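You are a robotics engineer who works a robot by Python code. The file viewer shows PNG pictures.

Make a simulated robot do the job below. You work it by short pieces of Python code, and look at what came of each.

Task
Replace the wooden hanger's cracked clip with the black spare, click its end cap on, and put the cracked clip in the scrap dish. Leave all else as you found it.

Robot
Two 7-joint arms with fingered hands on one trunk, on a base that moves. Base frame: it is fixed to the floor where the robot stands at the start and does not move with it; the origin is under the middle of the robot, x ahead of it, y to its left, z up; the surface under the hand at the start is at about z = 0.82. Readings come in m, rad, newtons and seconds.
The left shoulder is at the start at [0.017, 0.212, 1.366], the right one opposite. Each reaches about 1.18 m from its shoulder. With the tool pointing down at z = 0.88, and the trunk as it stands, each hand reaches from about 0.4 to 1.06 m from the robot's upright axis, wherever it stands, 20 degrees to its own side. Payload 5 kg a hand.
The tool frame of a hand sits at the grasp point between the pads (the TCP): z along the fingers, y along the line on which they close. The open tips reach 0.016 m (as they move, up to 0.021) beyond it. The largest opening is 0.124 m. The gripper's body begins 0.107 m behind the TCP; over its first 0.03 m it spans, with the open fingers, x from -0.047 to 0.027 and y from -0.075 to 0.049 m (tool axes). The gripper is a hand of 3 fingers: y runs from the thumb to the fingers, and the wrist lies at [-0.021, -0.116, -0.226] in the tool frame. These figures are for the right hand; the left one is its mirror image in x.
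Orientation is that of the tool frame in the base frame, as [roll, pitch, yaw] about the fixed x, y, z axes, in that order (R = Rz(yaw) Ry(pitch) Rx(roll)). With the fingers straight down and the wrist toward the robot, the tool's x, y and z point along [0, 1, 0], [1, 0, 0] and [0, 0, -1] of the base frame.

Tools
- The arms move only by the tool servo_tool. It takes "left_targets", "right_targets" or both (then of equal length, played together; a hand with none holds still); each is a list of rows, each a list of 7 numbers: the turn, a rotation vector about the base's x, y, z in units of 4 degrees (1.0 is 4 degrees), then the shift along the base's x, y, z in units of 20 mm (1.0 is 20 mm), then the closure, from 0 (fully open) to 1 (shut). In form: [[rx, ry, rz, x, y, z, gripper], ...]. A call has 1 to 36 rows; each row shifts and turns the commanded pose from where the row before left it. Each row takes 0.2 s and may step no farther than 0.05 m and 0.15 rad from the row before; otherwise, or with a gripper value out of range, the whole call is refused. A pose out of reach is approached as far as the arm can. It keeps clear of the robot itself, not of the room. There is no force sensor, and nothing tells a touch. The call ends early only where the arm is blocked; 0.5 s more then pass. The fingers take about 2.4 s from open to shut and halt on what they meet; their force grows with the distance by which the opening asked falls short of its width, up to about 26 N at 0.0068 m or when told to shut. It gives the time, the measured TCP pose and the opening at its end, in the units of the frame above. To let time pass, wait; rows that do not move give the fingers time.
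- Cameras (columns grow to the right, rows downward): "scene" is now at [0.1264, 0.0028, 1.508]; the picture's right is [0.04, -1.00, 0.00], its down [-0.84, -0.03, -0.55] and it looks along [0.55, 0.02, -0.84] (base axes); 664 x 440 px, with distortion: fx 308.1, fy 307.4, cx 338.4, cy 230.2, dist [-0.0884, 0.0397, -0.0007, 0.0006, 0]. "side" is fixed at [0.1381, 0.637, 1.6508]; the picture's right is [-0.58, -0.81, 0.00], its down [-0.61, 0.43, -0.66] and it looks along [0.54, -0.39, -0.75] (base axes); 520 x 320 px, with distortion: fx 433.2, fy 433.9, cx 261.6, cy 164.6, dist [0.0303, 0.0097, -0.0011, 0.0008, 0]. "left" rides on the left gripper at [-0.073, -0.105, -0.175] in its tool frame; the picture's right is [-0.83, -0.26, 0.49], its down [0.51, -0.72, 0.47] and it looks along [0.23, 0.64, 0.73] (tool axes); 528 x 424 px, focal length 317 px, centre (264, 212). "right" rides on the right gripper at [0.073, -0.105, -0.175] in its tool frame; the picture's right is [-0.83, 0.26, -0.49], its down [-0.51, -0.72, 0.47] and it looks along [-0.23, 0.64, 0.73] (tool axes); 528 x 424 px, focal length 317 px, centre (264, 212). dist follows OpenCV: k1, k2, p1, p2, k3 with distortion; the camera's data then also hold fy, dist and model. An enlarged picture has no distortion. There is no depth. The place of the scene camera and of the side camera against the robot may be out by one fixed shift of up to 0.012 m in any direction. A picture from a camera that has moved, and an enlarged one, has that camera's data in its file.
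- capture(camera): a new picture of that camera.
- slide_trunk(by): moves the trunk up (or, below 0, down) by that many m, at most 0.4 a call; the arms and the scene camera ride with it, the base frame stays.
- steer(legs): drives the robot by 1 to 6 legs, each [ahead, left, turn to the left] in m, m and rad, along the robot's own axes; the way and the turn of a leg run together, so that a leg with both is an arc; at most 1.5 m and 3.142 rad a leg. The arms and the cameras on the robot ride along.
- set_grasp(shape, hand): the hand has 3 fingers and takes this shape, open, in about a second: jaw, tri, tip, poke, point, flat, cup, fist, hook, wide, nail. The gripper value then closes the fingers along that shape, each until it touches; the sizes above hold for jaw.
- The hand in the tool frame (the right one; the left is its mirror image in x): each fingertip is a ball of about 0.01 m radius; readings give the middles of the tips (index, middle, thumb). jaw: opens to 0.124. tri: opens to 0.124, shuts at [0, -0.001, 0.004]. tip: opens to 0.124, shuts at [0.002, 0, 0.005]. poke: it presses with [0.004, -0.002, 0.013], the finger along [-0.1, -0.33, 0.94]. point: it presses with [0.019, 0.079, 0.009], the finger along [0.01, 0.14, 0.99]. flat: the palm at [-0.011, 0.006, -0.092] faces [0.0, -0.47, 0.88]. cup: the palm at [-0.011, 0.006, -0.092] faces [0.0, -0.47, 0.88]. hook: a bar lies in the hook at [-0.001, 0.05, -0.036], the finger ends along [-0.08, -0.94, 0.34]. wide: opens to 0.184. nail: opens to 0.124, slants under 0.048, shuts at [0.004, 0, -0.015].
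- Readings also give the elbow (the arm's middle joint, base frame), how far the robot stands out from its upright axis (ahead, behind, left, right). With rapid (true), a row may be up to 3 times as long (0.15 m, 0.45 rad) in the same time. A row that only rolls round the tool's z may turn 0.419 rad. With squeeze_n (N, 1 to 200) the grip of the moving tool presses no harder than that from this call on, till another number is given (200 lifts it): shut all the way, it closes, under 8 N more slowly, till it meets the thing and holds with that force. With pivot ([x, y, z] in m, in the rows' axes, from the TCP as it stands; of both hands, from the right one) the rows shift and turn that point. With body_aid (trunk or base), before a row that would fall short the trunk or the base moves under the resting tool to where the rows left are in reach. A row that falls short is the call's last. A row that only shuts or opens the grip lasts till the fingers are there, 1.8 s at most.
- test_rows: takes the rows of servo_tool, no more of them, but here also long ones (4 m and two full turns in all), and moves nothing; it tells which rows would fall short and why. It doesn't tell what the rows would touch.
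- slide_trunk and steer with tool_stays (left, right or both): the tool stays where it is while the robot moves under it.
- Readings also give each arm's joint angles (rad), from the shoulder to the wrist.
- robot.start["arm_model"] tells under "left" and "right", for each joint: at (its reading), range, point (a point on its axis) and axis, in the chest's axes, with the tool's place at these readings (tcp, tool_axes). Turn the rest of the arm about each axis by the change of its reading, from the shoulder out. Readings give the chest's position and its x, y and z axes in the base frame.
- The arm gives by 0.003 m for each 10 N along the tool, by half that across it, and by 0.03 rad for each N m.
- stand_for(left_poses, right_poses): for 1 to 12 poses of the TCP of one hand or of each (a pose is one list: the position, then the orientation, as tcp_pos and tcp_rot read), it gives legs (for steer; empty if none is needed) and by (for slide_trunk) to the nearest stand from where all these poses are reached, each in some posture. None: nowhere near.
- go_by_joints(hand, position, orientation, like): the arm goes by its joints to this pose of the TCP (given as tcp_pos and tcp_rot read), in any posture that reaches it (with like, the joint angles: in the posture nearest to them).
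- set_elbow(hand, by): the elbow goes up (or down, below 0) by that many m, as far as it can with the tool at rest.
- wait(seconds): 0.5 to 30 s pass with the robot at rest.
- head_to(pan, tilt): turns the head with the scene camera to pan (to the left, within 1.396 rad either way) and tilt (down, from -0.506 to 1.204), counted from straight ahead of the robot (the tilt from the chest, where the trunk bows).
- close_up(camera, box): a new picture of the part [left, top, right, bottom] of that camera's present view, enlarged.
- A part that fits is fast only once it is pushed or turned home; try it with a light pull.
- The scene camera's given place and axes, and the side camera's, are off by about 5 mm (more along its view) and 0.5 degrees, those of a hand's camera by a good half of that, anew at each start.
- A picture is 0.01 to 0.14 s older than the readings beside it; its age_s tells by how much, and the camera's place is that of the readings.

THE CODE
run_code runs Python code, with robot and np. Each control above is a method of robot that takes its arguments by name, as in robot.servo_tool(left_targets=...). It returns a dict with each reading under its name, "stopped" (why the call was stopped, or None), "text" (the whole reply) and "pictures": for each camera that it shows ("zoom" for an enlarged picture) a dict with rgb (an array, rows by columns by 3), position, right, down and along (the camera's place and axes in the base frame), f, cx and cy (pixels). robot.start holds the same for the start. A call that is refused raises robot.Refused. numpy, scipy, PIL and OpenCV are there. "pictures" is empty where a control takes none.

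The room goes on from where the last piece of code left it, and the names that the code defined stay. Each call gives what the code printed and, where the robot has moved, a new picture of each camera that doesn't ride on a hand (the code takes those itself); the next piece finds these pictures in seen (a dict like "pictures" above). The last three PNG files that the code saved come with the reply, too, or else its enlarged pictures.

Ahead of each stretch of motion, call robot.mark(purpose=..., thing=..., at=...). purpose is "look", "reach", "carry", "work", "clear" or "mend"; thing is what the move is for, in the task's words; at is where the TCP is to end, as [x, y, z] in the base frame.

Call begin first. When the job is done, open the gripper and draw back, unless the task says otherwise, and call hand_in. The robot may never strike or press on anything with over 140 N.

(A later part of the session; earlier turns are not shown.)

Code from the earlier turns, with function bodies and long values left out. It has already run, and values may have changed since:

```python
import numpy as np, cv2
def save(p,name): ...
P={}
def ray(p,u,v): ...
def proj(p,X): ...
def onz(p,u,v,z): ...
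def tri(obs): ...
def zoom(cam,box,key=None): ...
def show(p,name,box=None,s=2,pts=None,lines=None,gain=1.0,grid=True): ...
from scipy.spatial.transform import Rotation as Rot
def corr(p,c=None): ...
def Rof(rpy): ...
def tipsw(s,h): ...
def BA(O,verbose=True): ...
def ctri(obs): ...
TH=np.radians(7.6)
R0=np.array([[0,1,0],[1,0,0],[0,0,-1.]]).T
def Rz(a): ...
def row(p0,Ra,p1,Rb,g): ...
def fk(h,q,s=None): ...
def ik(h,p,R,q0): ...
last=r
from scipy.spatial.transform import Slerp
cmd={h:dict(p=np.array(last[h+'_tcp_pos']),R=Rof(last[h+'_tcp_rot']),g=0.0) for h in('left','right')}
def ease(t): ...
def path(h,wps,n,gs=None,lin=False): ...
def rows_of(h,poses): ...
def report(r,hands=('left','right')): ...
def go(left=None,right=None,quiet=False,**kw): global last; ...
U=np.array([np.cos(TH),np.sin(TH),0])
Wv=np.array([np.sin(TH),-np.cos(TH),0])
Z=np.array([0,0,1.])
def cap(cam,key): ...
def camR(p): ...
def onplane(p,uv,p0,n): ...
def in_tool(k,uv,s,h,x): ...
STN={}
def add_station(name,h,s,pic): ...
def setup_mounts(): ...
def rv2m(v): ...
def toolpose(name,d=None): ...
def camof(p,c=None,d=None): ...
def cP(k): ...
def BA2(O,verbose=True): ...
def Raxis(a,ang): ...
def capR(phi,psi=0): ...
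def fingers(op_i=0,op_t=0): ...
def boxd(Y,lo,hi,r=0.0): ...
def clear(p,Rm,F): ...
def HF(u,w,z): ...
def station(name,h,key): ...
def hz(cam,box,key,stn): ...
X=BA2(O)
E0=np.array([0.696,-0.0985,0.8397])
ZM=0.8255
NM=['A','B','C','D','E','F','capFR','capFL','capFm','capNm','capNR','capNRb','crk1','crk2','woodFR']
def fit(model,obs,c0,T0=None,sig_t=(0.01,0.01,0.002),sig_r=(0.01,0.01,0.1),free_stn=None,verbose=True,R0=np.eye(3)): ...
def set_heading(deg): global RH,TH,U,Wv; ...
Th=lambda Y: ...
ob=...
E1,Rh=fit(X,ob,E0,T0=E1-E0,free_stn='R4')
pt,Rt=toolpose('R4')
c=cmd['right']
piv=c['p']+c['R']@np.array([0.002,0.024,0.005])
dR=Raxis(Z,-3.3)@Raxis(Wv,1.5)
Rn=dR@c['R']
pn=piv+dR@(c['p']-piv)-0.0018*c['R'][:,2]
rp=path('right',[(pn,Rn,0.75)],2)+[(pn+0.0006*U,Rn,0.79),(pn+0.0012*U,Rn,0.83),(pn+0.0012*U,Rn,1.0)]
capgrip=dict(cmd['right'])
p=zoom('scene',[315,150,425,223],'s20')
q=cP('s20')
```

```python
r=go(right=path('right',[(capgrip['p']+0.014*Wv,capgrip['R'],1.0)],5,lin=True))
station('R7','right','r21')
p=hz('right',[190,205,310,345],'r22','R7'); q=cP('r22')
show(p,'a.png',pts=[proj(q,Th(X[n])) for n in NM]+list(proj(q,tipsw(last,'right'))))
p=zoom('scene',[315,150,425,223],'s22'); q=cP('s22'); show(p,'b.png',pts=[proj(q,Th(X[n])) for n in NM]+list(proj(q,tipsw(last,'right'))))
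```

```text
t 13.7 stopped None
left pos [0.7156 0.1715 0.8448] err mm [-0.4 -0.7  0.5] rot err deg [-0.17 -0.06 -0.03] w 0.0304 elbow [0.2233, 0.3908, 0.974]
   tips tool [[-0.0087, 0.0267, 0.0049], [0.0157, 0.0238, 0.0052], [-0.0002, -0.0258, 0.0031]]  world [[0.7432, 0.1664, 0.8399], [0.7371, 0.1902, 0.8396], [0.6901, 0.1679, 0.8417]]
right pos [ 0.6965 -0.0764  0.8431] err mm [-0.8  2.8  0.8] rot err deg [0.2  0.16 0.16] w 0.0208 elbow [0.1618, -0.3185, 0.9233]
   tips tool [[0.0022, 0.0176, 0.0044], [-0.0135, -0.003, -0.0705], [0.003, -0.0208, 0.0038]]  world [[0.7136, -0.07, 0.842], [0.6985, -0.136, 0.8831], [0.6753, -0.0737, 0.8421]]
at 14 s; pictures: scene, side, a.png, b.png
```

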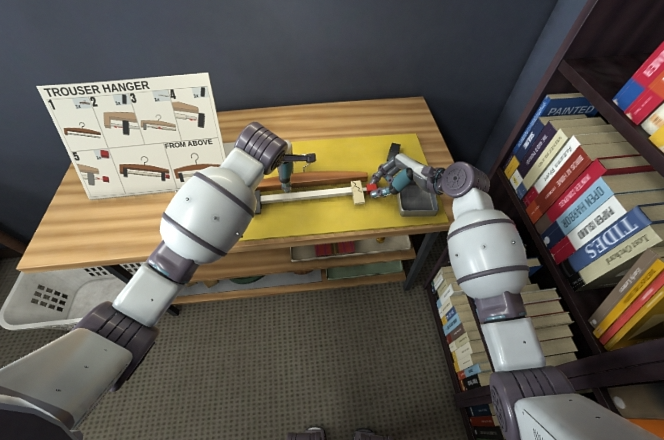

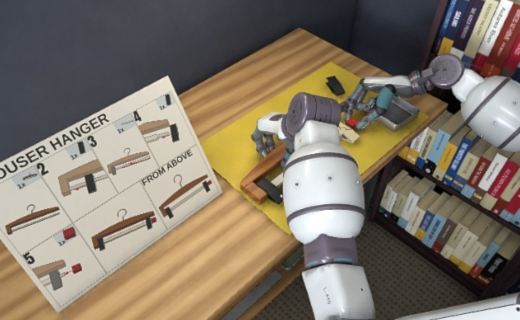

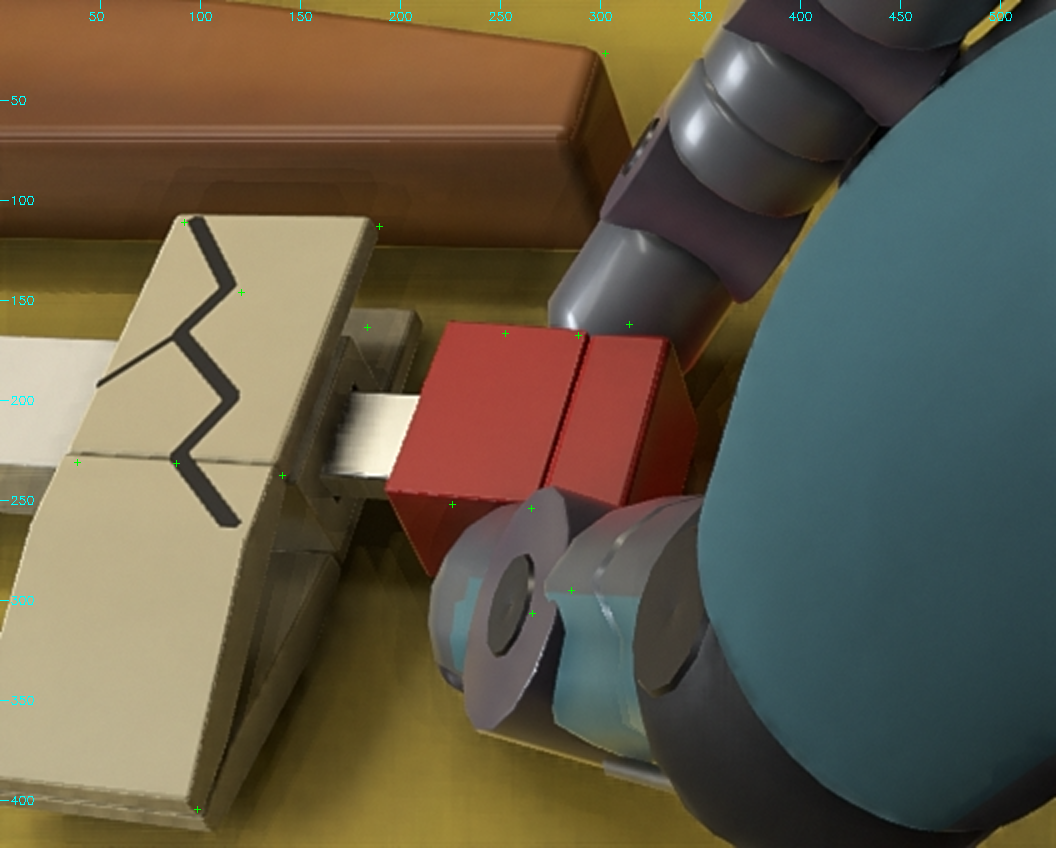

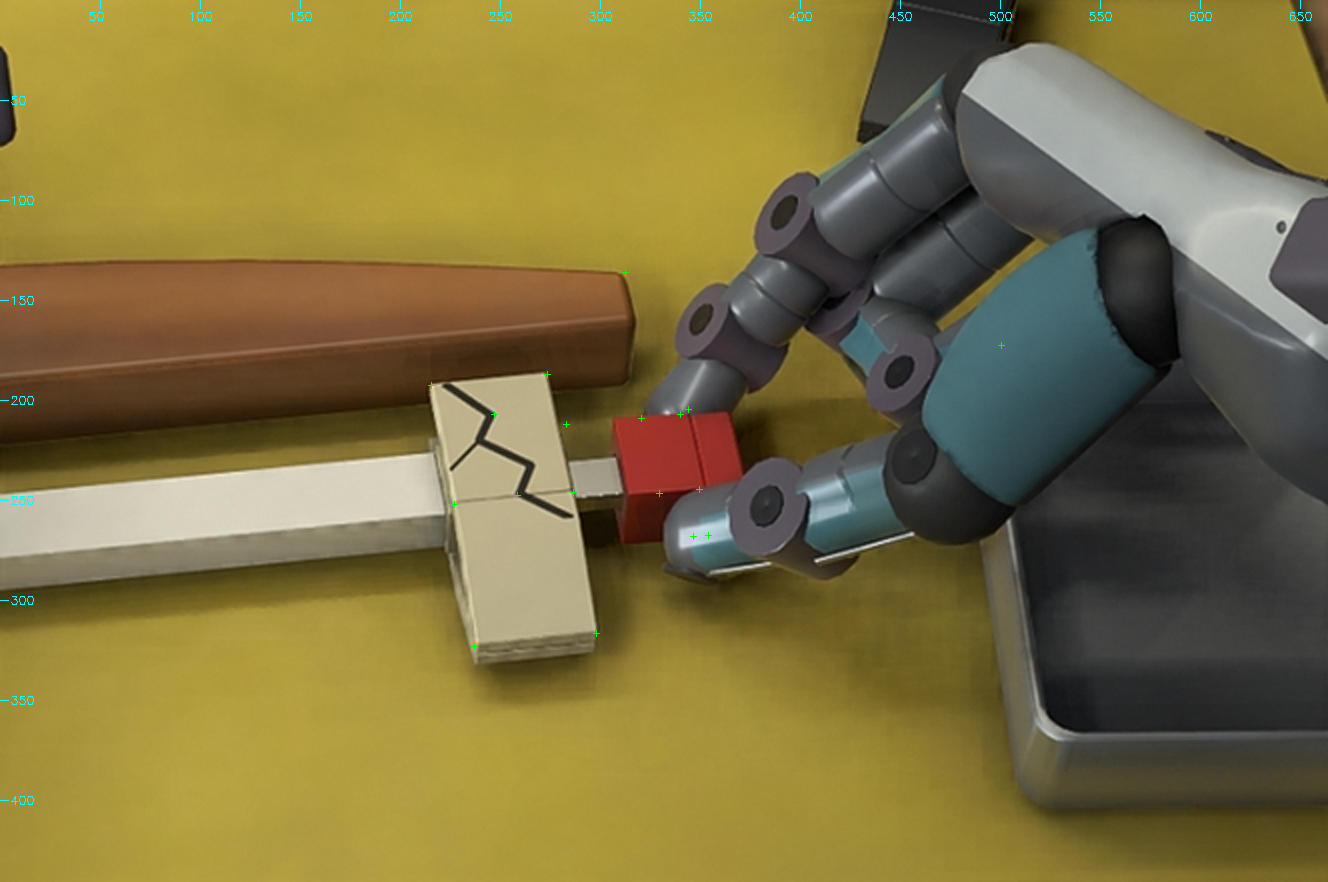

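```python
c=dict(cmd['right']); p0_=capgrip['p']
robot.mark(purpose='work',thing='end cap',at=(p0_+0.028*Wv).tolist())
r=go(right=path('right',[(p0_+0.028*Wv,c['R'],1.0)],4))
station('R8','right','r23')
p=hz('right',[170,205,310,345],'r24','R8'); q=cP('r24')
show(p,'a.png')
p=zoom('scene',[315,150,425,223],'s24'); q=cP('s24'); show(p,'b.png',box=[180,130,480,350],s=4)
p=zoom('side',[315,100,400,152],'d24'); show(p,'c.png')
```

```text
t 15.0 stopped None
left pos [0.7156 0.1716 0.8448] err mm [-0.4 -0.6  0.5] rot err deg [-0.17  0.01  0.15] w 0.0304 elbow [0.2233, 0.3908, 0.974]
   tips tool [[-0.0087, 0.0267, 0.0049], [0.0149, 0.0242, 0.0052], [-0.0002, -0.0258, 0.0031]]  world [[0.7432, 0.1666, 0.8399], [0.7376, 0.1896, 0.8395], [0.6901, 0.1679, 0.8417]]
right pos [ 0.6979 -0.0919  0.8422] err mm [-1.6  1.1 -0.1] rot err deg [-0.03  0.18  0.2 ] w 0.0208 elbow [0.16, -0.3278, 0.9237]
   tips tool [[0.0022, 0.0176, 0.0044], [-0.0135, -0.003, -0.0705], [0.0017, -0.0207, 0.0031]]  world [[0.715, -0.0855, 0.841], [0.7, -0.1514, 0.8824], [0.677, -0.0906, 0.8407]]
at 15 s; pictures: scene, side, a.png, b.png, c.png
```

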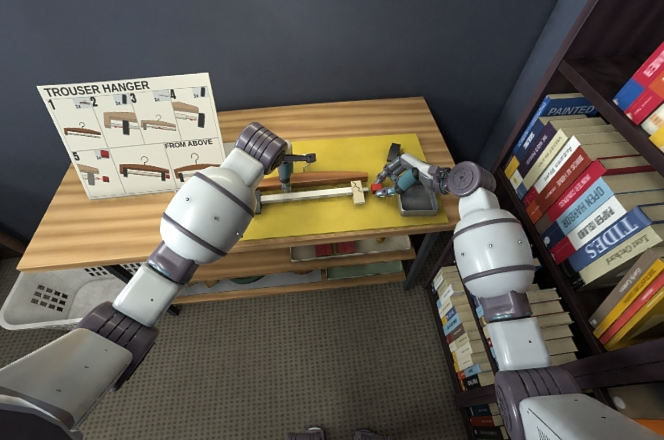

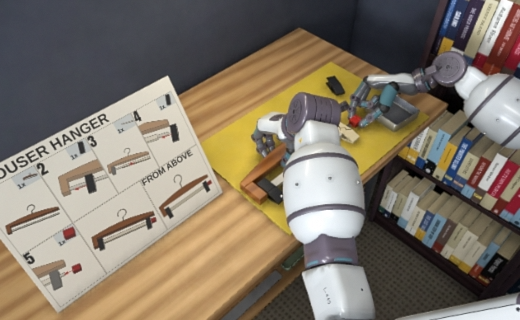

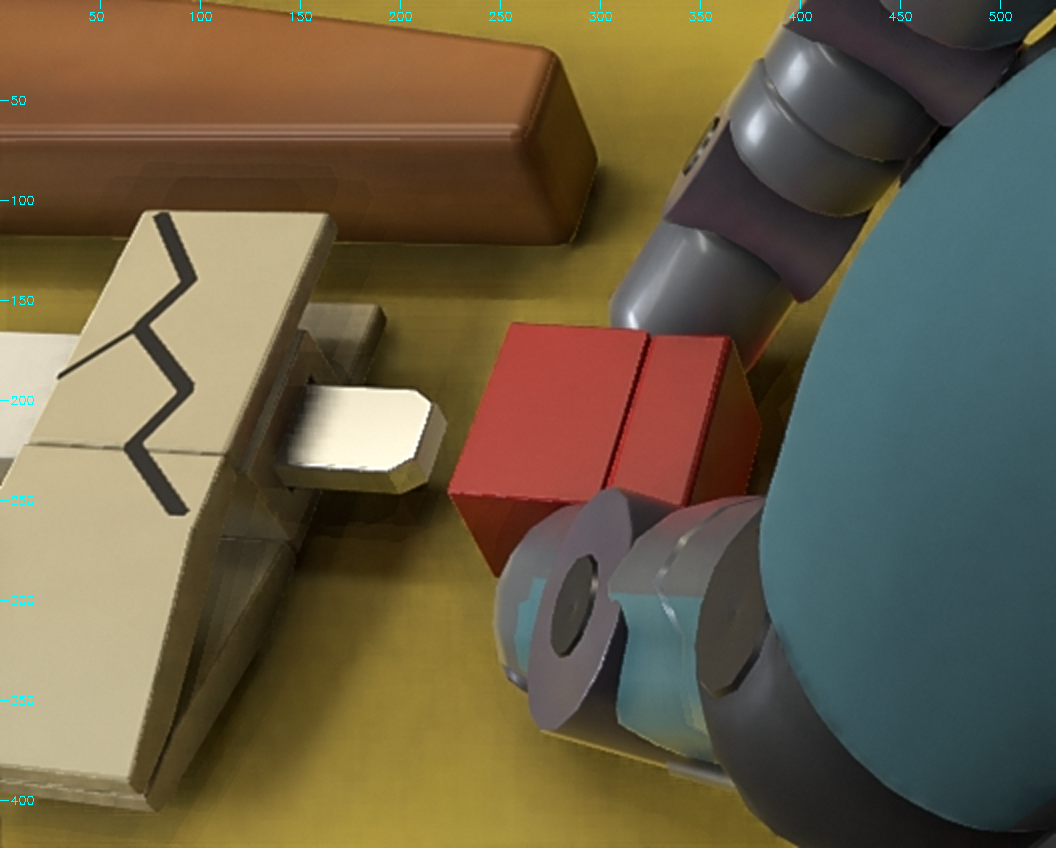

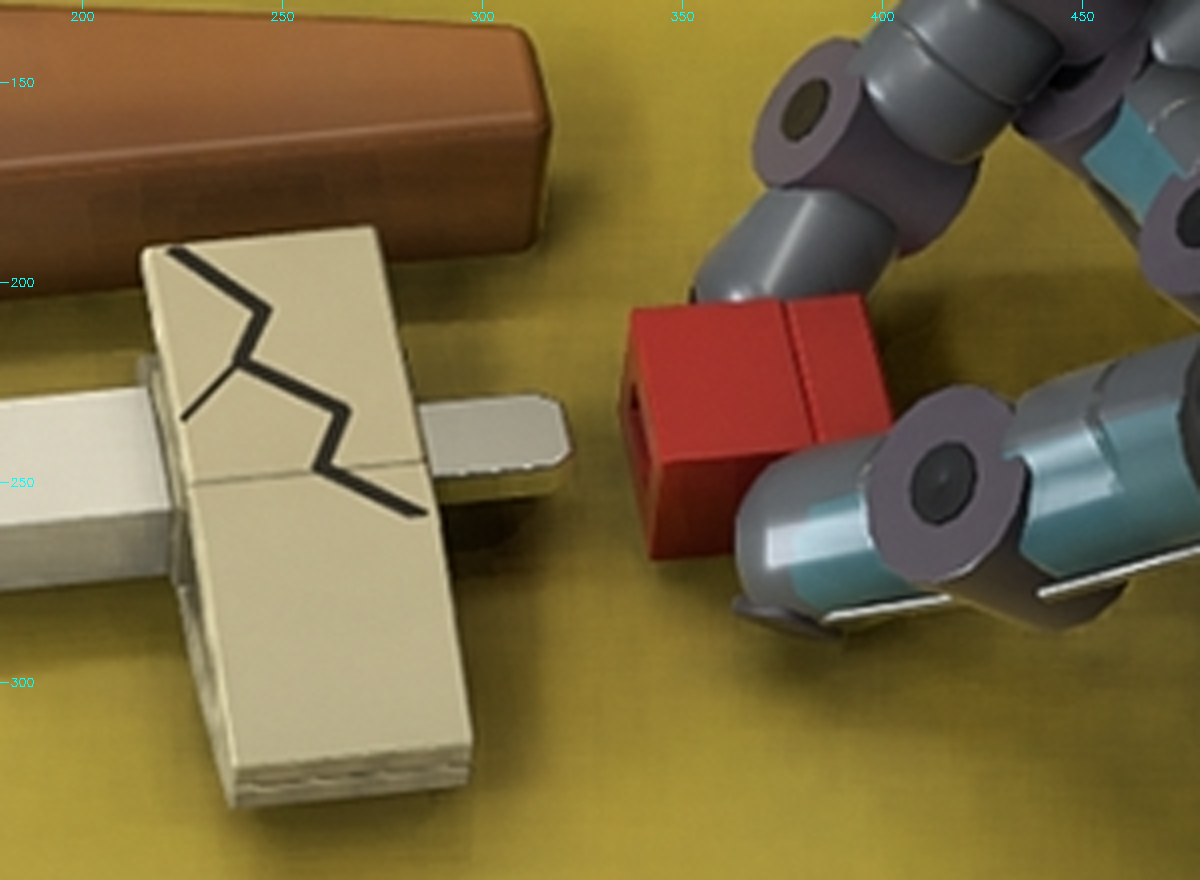

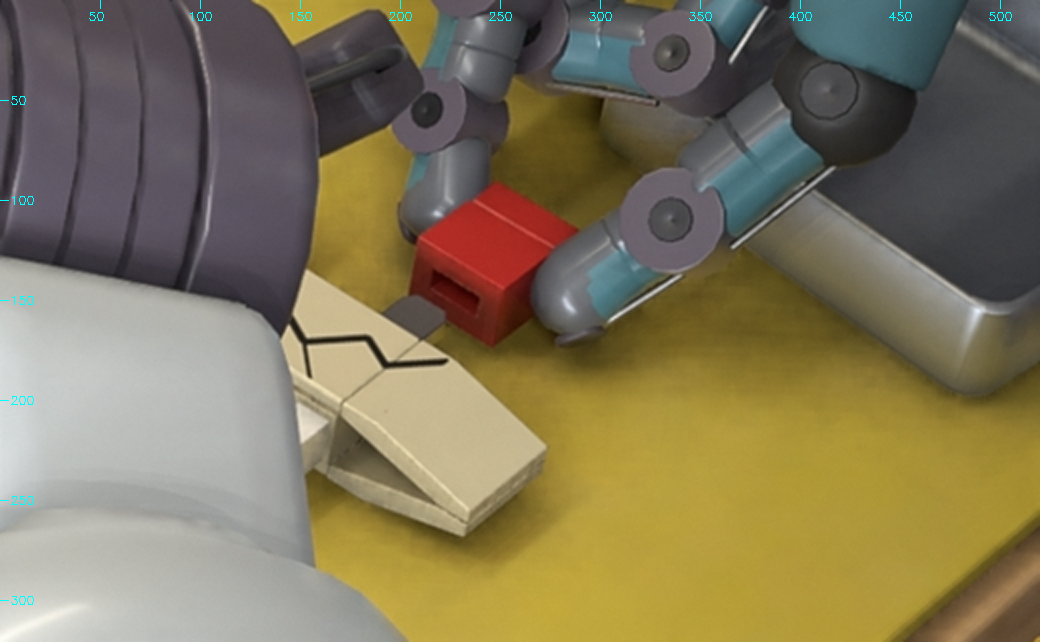

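```python
c=dict(cmd['right']); capfree=dict(c)
pd=c['p']+np.array([-0.095,0.036,-0.0055])
t=robot.test_rows(right_targets=[row(c['p'],c['R'],pd,c['R'],1)]);print(t['text'])
robot.mark(purpose='carry',thing='end cap',at=pd.tolist())
r=go(right=path('right',[(c['p']+np.array([-0.02,0.0,0.009]),c['R'],1),(c['p']+np.array([-0.07,0.012,0.012]),c['R'],1),(pd+np.array([0.002,-0.002,0.007]),c['R'],1),(pd,c['R'],1)],11))
station('R9','right','r25')
p=hz('right',[170,205,310,345],'r26','R9'); show(p,'a.png')
p=zoom('scene',[325,175,435,248],'s26'); show(p,'b.png')
p=zoom('side',[335,115,420,167],'d26'); show(p,'c.png')
```

```text
every row is in reach
right fingertips at the last pose, as now bent (base frame): [[0.622, -0.051, 0.835], [0.606, -0.116, 0.877], [0.584, -0.055, 0.835]]
t 17.6 stopped None
left pos [0.7154 0.1713 0.8447] err mm [-0.6 -0.9  0.4] rot err deg [-0.06  0.03  0.15] w 0.0304 elbow [0.2233, 0.3908, 0.974]
   tips tool [[-0.0087, 0.0267, 0.0049], [0.015, 0.0242, 0.0042], [-0.0002, -0.0258, 0.0031]]  world [[0.743, 0.1663, 0.8398], [0.7374, 0.1894, 0.8405], [0.6899, 0.1676, 0.8416]]
right pos [ 0.6051 -0.0609  0.8431] err mm [ 0.6 -3.9  6.3] rot err deg [0.02 0.26 0.16] w 0.0214 elbow [0.0781, -0.3286, 0.9042]
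   tips tool [[0.002, 0.0203, 0.0051], [-0.0135, -0.003, -0.0705], [0.0035, -0.018, 0.0031]]  world [[0.6248, -0.0539, 0.8414], [0.6072, -0.1204, 0.8833], [0.5867, -0.0581, 0.843]]
at 18 s; pictures: scene, side, a.png, b.png, c.png
```

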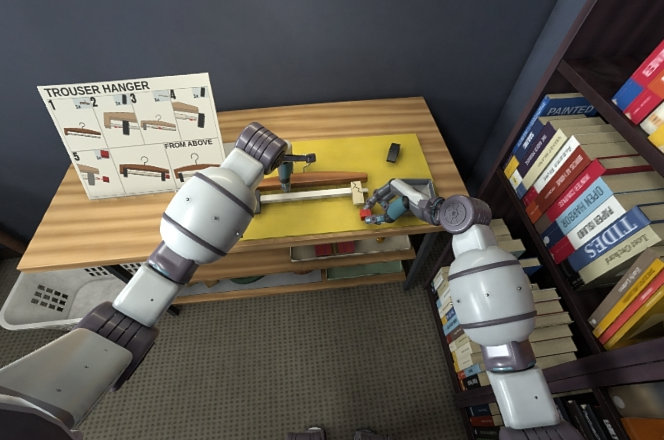

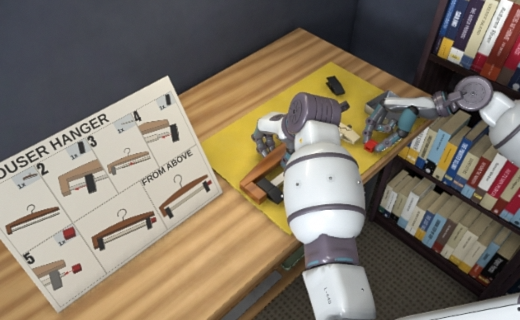

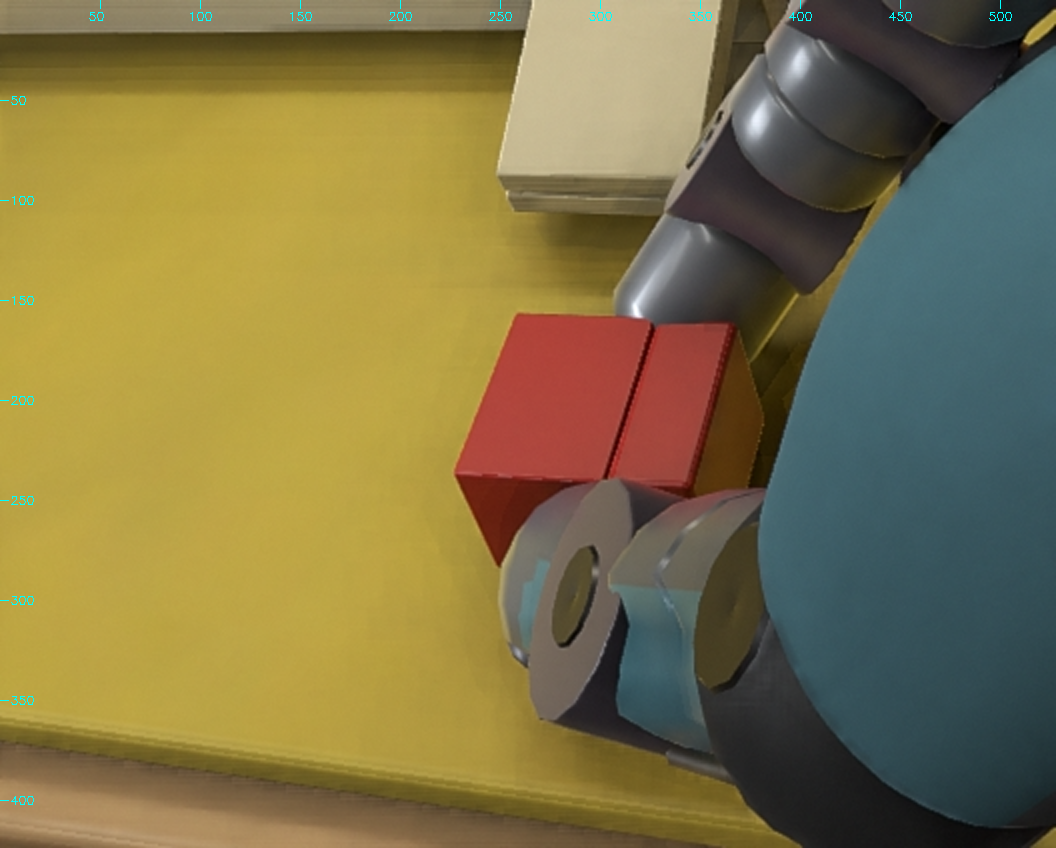

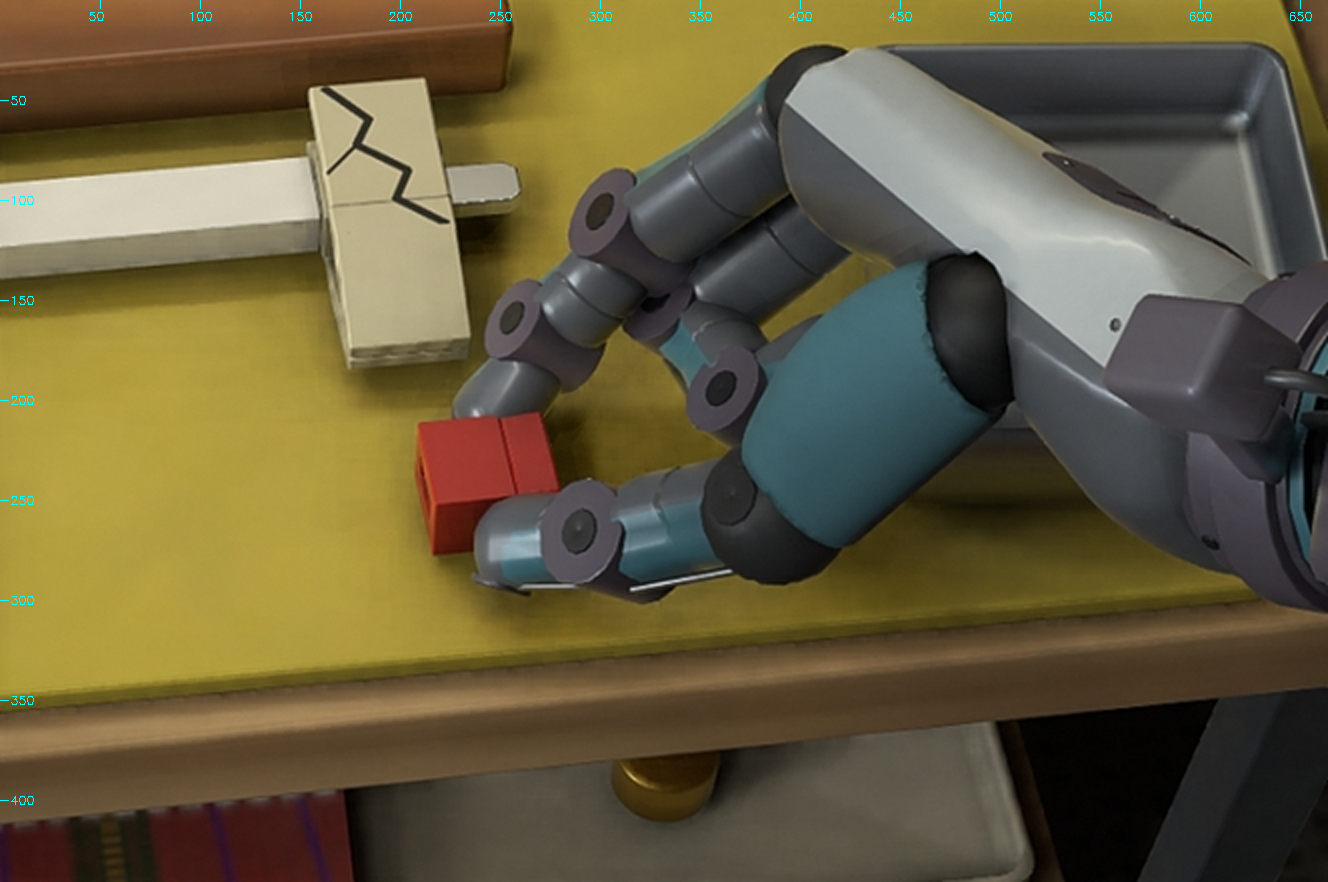

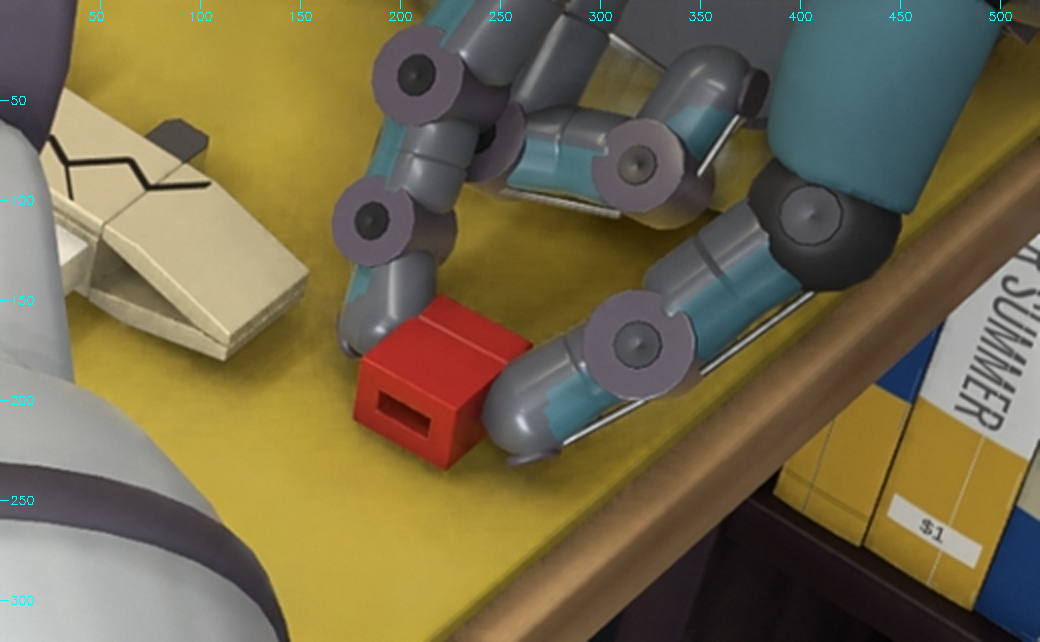

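```python
print('cap bottom NL',ctri(dict(s26=(217,277),d26=(223,234),r26=(251,283))))
print('cap top NL',ctri(dict(s26=(217,252),d26=(228,204),r26=(228,236))))
print('cap top FL',ctri(dict(s26=(210,211),d26=(181,179),r26=(259,157))))
print('cap top FR',ctri(dict(s26=(270,206),d26=(221,147),r26=(366,162))))
print('nail',ctri(dict(s26=(236,288),d26=(254,231))))
print('nail2',ctri(dict(s26=(265,296),d26=(280,224))))
print('tIP',ctri(dict(s26=(289,264),d26=(319,172),r26=(287,298))))
print('tMCP',ctri(dict(s26=(367,245),d26=(406,108),r26=(368,303))))
print('mDIP',ctri(dict(s26=(360,193),d26=(319,82))))
print('iDIP',ctri(dict(s26=(256,158),d26=(186,110),r26=(353,70))))
print('mat edge',onz(cP('s26'),100,343,ZM),onz(cP('s26'),400,315,ZM),onz(cP('r26'),0,358,ZM),onz(cP('r26'),300,402,ZM),onz(cP('d26'),400,190,ZM),onz(cP('d26'),215,320,ZM))
print(last['text'])
p=zoom('side',[350,90,450,170],'d27'); show(p,'a.png',gain=1.3)
p=zoom('scene',[370,170,480,243],'s27'); show(p,'b.png',gain=1.3)
show(P['r25'],'c.png',gain=1.3)
```

```text
cap bottom NL (array([ 0.5912, -0.0394,  0.8312]), [0.3, 0.4, 0.6])
cap top NL (array([ 0.5924, -0.0386,  0.8486]), [0.4, 0.4, 0.6])
cap top FL (array([ 0.6155, -0.0352,  0.8466]), [0.5, 0.2, 0.7])
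cap top FR (array([ 0.6191, -0.0618,  0.8469]), [0.4, 0.2, 0.6])
nail (array([ 0.5826, -0.0472,  0.8361]), [0.0, 0.0])
nail2 (array([ 0.5798, -0.0599,  0.8349]), [0.1, 0.1])
tIP (array([ 0.5739, -0.0673,  0.8664]), [0.7, 0.1, 0.8])
tMCP (array([ 0.5622, -0.0951,  0.8969]), [1.2, 0.4, 0.8])
mDIP (array([ 0.6055, -0.0971,  0.8761]), [0.2, 0.2])
iDIP (array([ 0.636, -0.055,  0.859]), [0.6, 0.2, 0.8])
mat edge [0.5588 0.0113 0.8255] [ 0.578  -0.1198  0.8255] [0.5592 0.0169 0.8255] [ 0.5697 -0.0599  0.8255] [ 0.5695 -0.1241  0.8255] [ 0.5622 -0.0072  0.8255]
time_s: 17.6
left_tcp_pos: [0.7154, 0.1713, 0.8447]
left_tcp_rot: [-3.141, 0.001, 1.706]
left_grip_width: 0.0304
left_shape: jaw
left_fingertips: [[-0.0087, 0.0267, 0.0049], [0.015, 0.0242, 0.0042], [-0.0002, -0.0258, 0.0031]]
left_joint angles: [0.592, 0.428, -0.527, 1.724, 0.176, -1.353, 0.689]
left_elbow: [0.2233, 0.3908, 0.974]
right_tcp_pos: [0.6051, -0.0609, 0.8431]
right_tcp_rot: [3.111, -0.786, 1.693]
right_grip_width: 0.0214
right_shape: tip
right_fingertips: [[0.002, 0.0203, 0.0051], [-0.0135, -0.003, -0.0705], [0.0035, -0.018, 0.0031]]
right_joint angles: [0.234, 0.257, -0.152, 1.817, 0.883, -1.037, 0.283]
right_elbow: [0.0781, -0.3286, 0.9042]
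right joints allow a turn about the tool's z of: [1.571, -3.316]
trunk travel left (down, up): [-0.549, 0.014]
robot x, y, heading: [0.0011, -0.0019, -0.004]
stands out: [0.786, 0.26, 0.484, 0.403]
chest position: [-0.0042, 0.0001, 1.3699]
chest axes: [[0.9843, -0.0001, -0.1763], [0.0002, 1.0, 0.0006], [0.1763, -0.0006, 0.9843]]
head pan, tilt: [0.035, 0.991]
at 18 s; pictures: a.png, b.png, c.png
```

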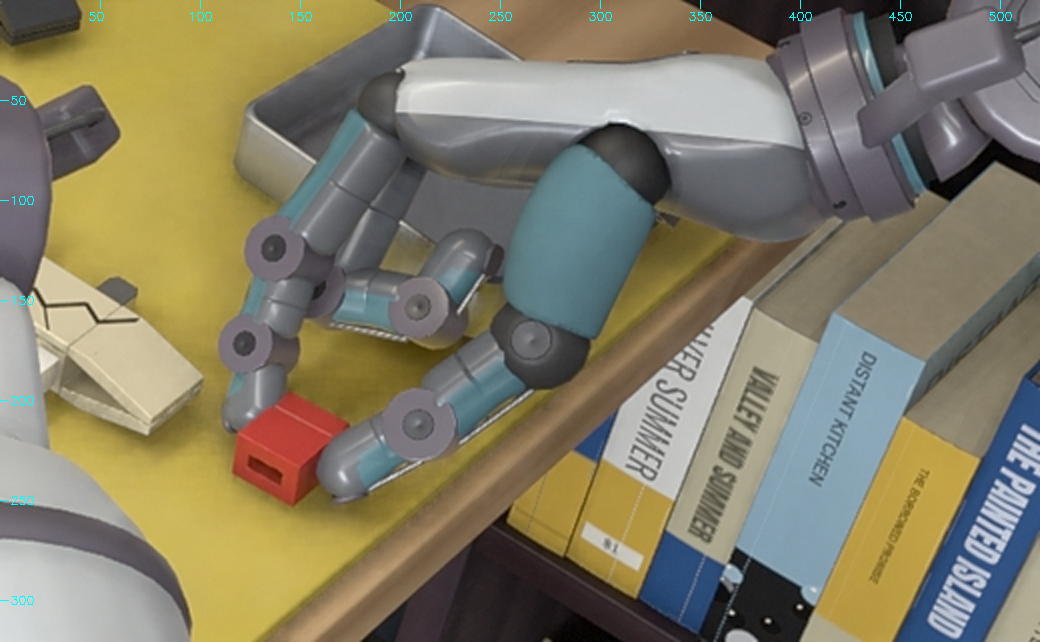

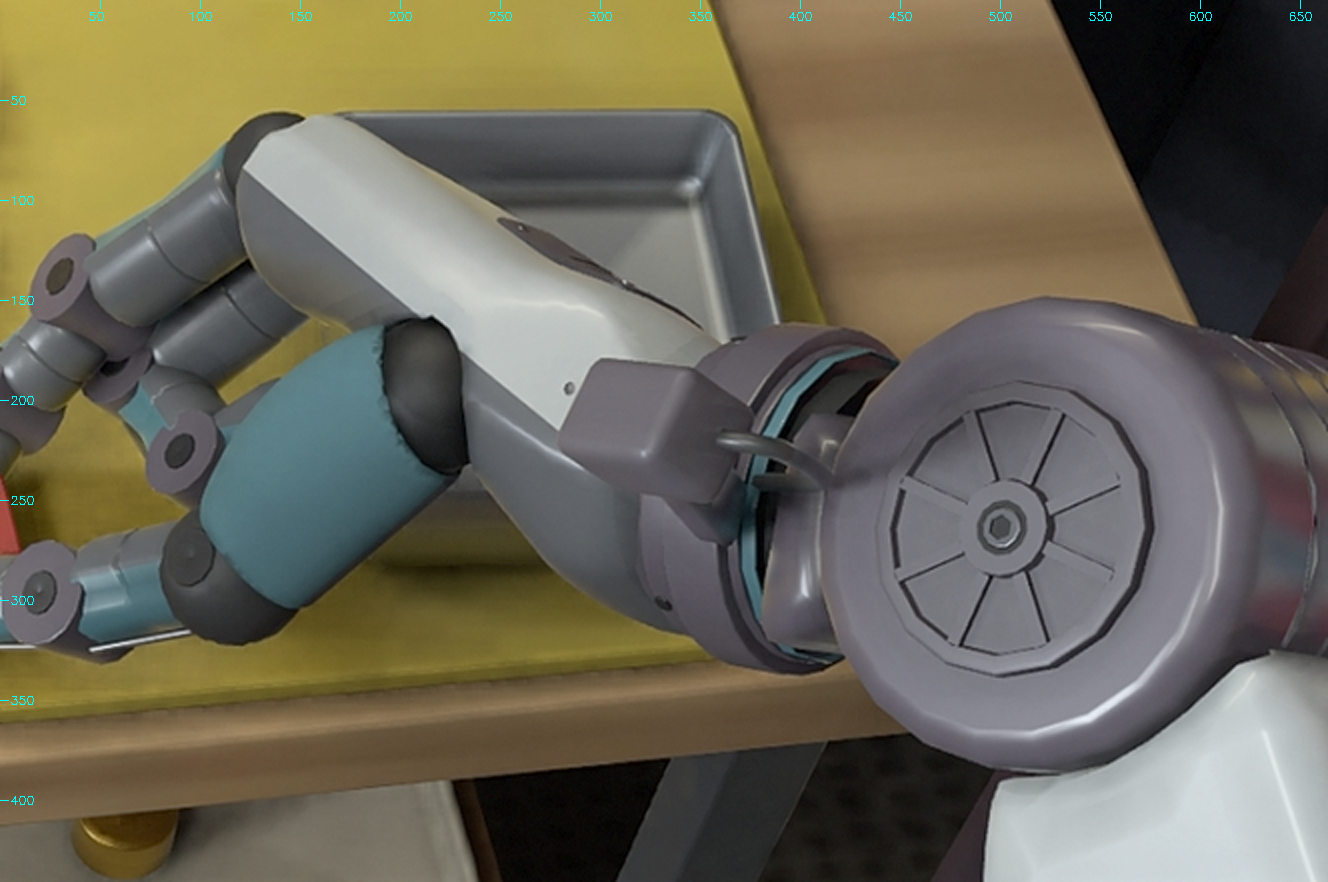

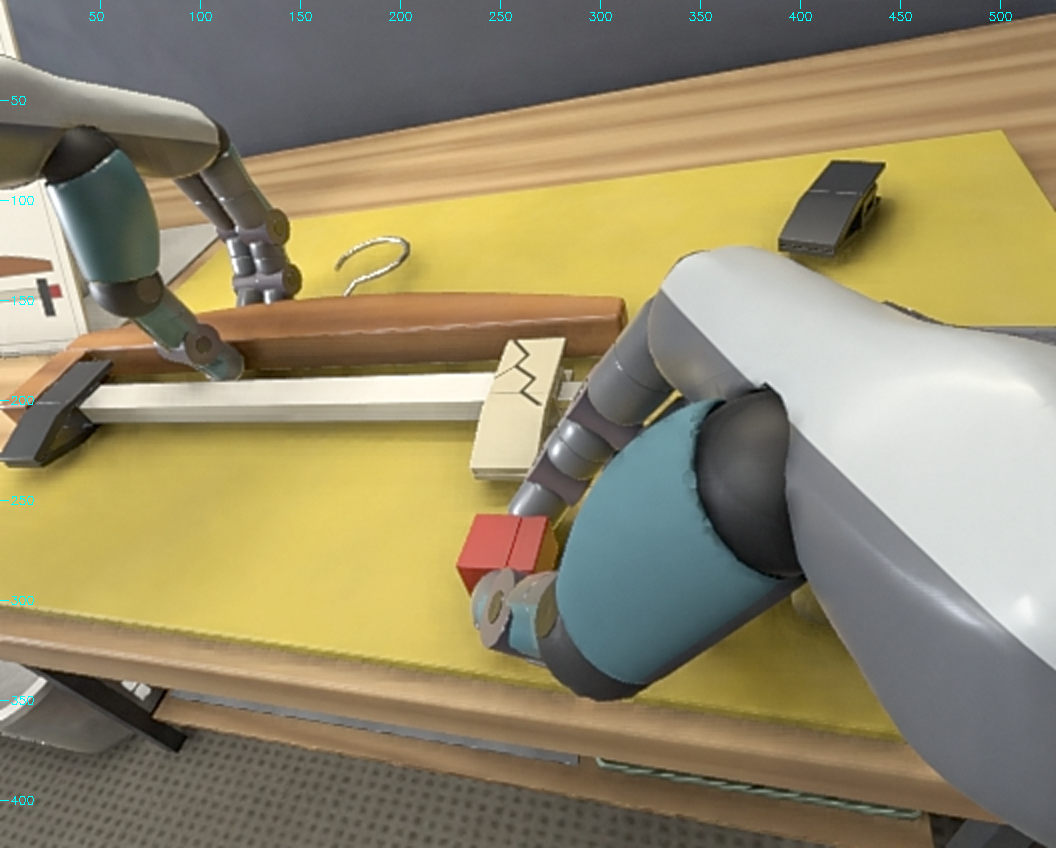

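```python
c=dict(cmd['right']); pin=np.array([0.002,0,0.004])
pa=np.array(last['right_tcp_pos']); pw=pa+c['R']@pin; print(pw)
R1=Raxis(U,-17)@c['R']; pw1=np.array([pw[0]-0.001,pw[1]+0.001,0.8428]); p1=pw1-R1@pin
print(R1[:,2],p1)
robot.mark(purpose='carry',thing='end cap',at=p1.tolist())
Rm=Raxis(U,-4)@c['R']
r=go(right=path('right',[(pw1+np.array([0,0,0.0003])-Rm@pin,Rm,1),(p1,R1,1)],5))
print(r['chest axes'])
station('R10','right','r28')
p=hz('right',[170,205,310,345],'r29','R10'); show(p,'a.png')
p=zoom('scene',[325,175,435,248],'s29'); show(p,'b.png',box=[130,100,430,340],s=3)
p=zoom('side',[335,115,420,167],'d29'); show(p,'c.png')
```

```text
[ 0.6047 -0.0567  0.8417]
[-0.013   0.4711 -0.882 ] [ 0.604  -0.0593  0.8454]
t 19.8 stopped None
left pos [0.7161 0.1719 0.845 ] err mm [ 0.1 -0.3  0.7] rot err deg [-0.06  0.03  0.15] w 0.0296 elbow [0.2221, 0.3933, 0.9739]
   tips tool [[-0.0088, 0.0264, 0.0051], [0.015, 0.0242, 0.0042], [0.0008, -0.0258, 0.0041]]  world [[0.7434, 0.1667, 0.8399], [0.7381, 0.19, 0.8408], [0.6904, 0.1692, 0.8409]]
right pos [ 0.6039 -0.0606  0.8453] err mm [-0.1 -1.3 -0.1] rot err deg [0.24 0.08 0.1 ] w 0.0206 elbow [0.0879, -0.3311, 0.9068]
   tips tool [[0.0025, 0.0192, 0.0047], [-0.0136, -0.0029, -0.0721], [0.001, -0.0205, 0.0029]]  world [[0.6226, -0.0541, 0.8432], [0.6037, -0.107, 0.9022], [0.5834, -0.0606, 0.8424]]
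[[0.9841, 0.0, -0.1776], [0.0, 1.0, 0.0001], [0.1776, -0.0001, 0.9841]]
at 20 s; pictures: scene, side, a.png, b.png, c.png
```

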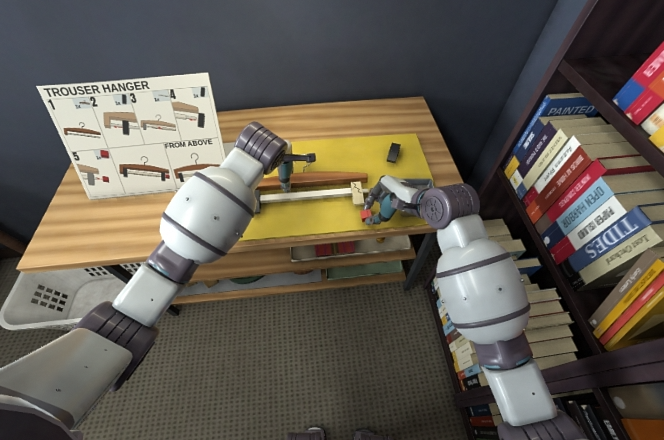

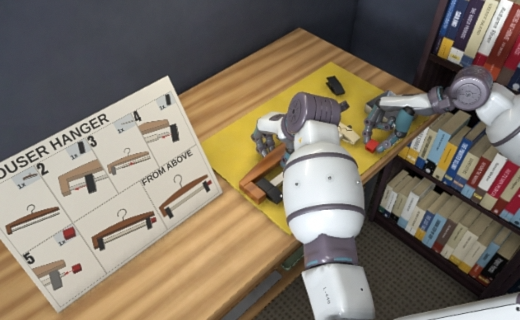

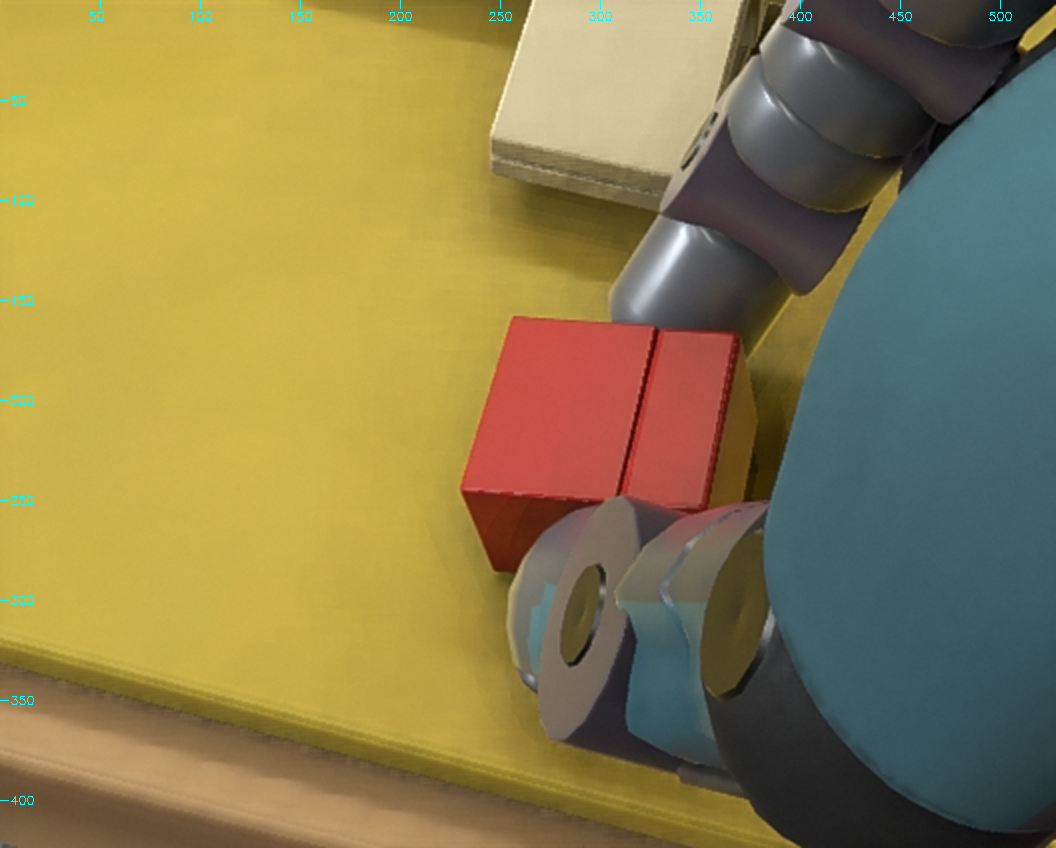

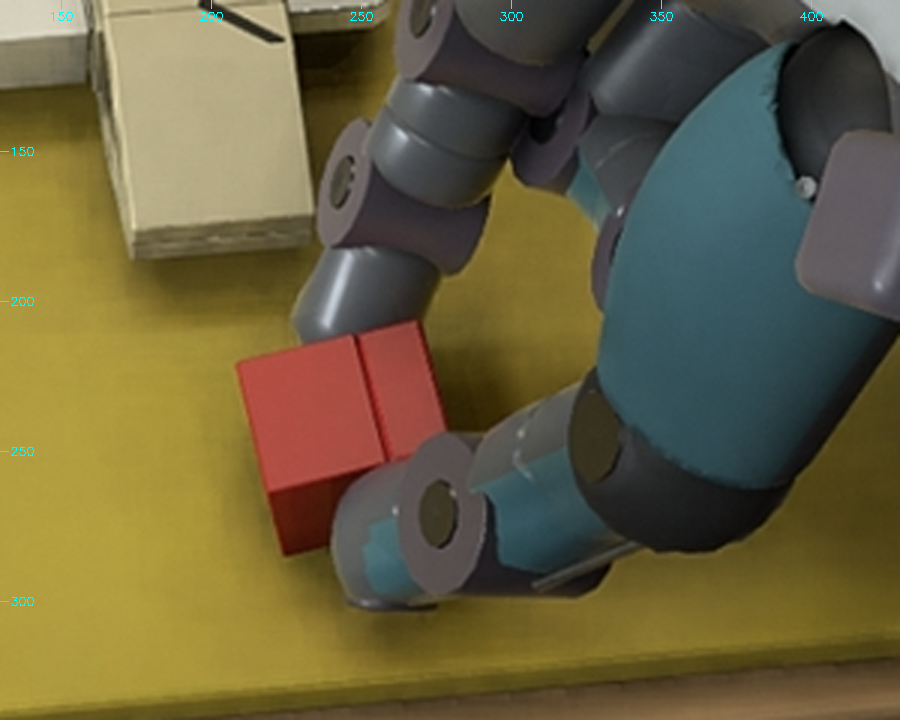

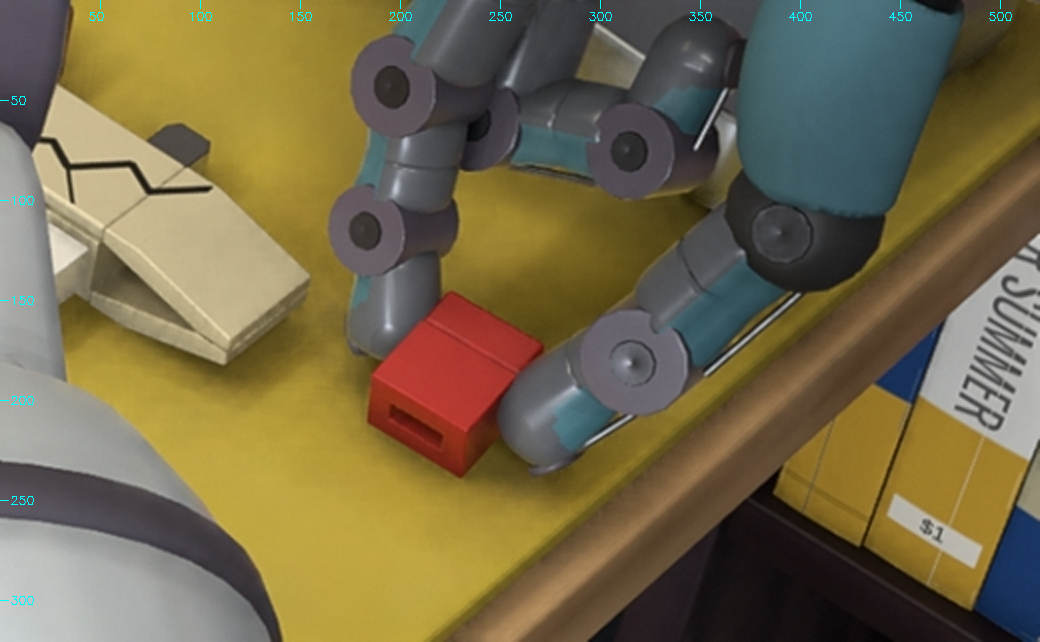

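```python
print('cap bottom NL',ctri(dict(s29=(224.7,285),d29=(230,238),r29=(248,285))))
B3=lambda: np.array([U,Wv,Z])
for n in 'ABCDEF': print(n,B3()@(Th(X[n])-E1))
RK=Rz(TH+np.pi/2)@R0
pk=E1+np.array([-0.027,-0.0437,0.0])@B3(); pk[2]=0.8485
pkpre=pk+np.array([0,0,0.028])
c=dict(cmd['right'])
robot.mark(purpose='clear',thing='end cap',at=(c['p']-0.03*c['R'][:,2]).tolist())
up=c['p']+np.array([0,-0.006,0.03])
rp=[(c['p'],c['R'],0.80),(c['p'],c['R'],0.66)]
r=go(right=rp,quiet=True)
robot.mark(purpose='reach',thing='cracked clip',at=pkpre.tolist())
Rmid=Slerp([0,1],Rot.from_matrix([c['R'],RK]))
rp=path('right',[(up,Rmid(0.08).as_matrix(),0.66),(np.array([0.64,-0.055,0.895]),Rmid(0.6).as_matrix(),0.66),(pkpre,RK,0.66)],22)
rw=np.array(rows_of('right',rp)); print(np.linalg.norm(rw[:,:3],axis=1).max()*np.radians(4))
r=go(right=rp); print(r['stands out'],r['right_joint angles'])
show(station('R11','right','r30'),'a.png')
p=zoom('scene',[315,165,425,238],'s30'); show(p,'b.png')
p=zoom('side',[315,105,400,157],'d30'); show(p,'c.png')
```

```text
cap bottom NL (array([ 0.5895, -0.0426,  0.8282]), [0.4, 0.5, 0.8])
A [ 0.0253 -0.0571  0.011 ]
B [ 0.0256 -0.0294  0.0107]
C [-0.0103 -0.0569  0.0098]
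D [-0.0107 -0.0295  0.0107]
E [-0.0455 -0.0295  0.0025]
F [-0.0456 -0.0573  0.0023]
0.1708974622053848
Traceback (most recent call last):
  File "code35", line 16, in <module>
    r=go(right=rp); print(r['stands out'],r['right_joint angles'])
  File "code13", line 34, in go
    r=robot.servo_tool(**a,**kw)
Refused: row 10 steps farther than a row can; nothing moved
at 22 s; pictures: scene, side
```

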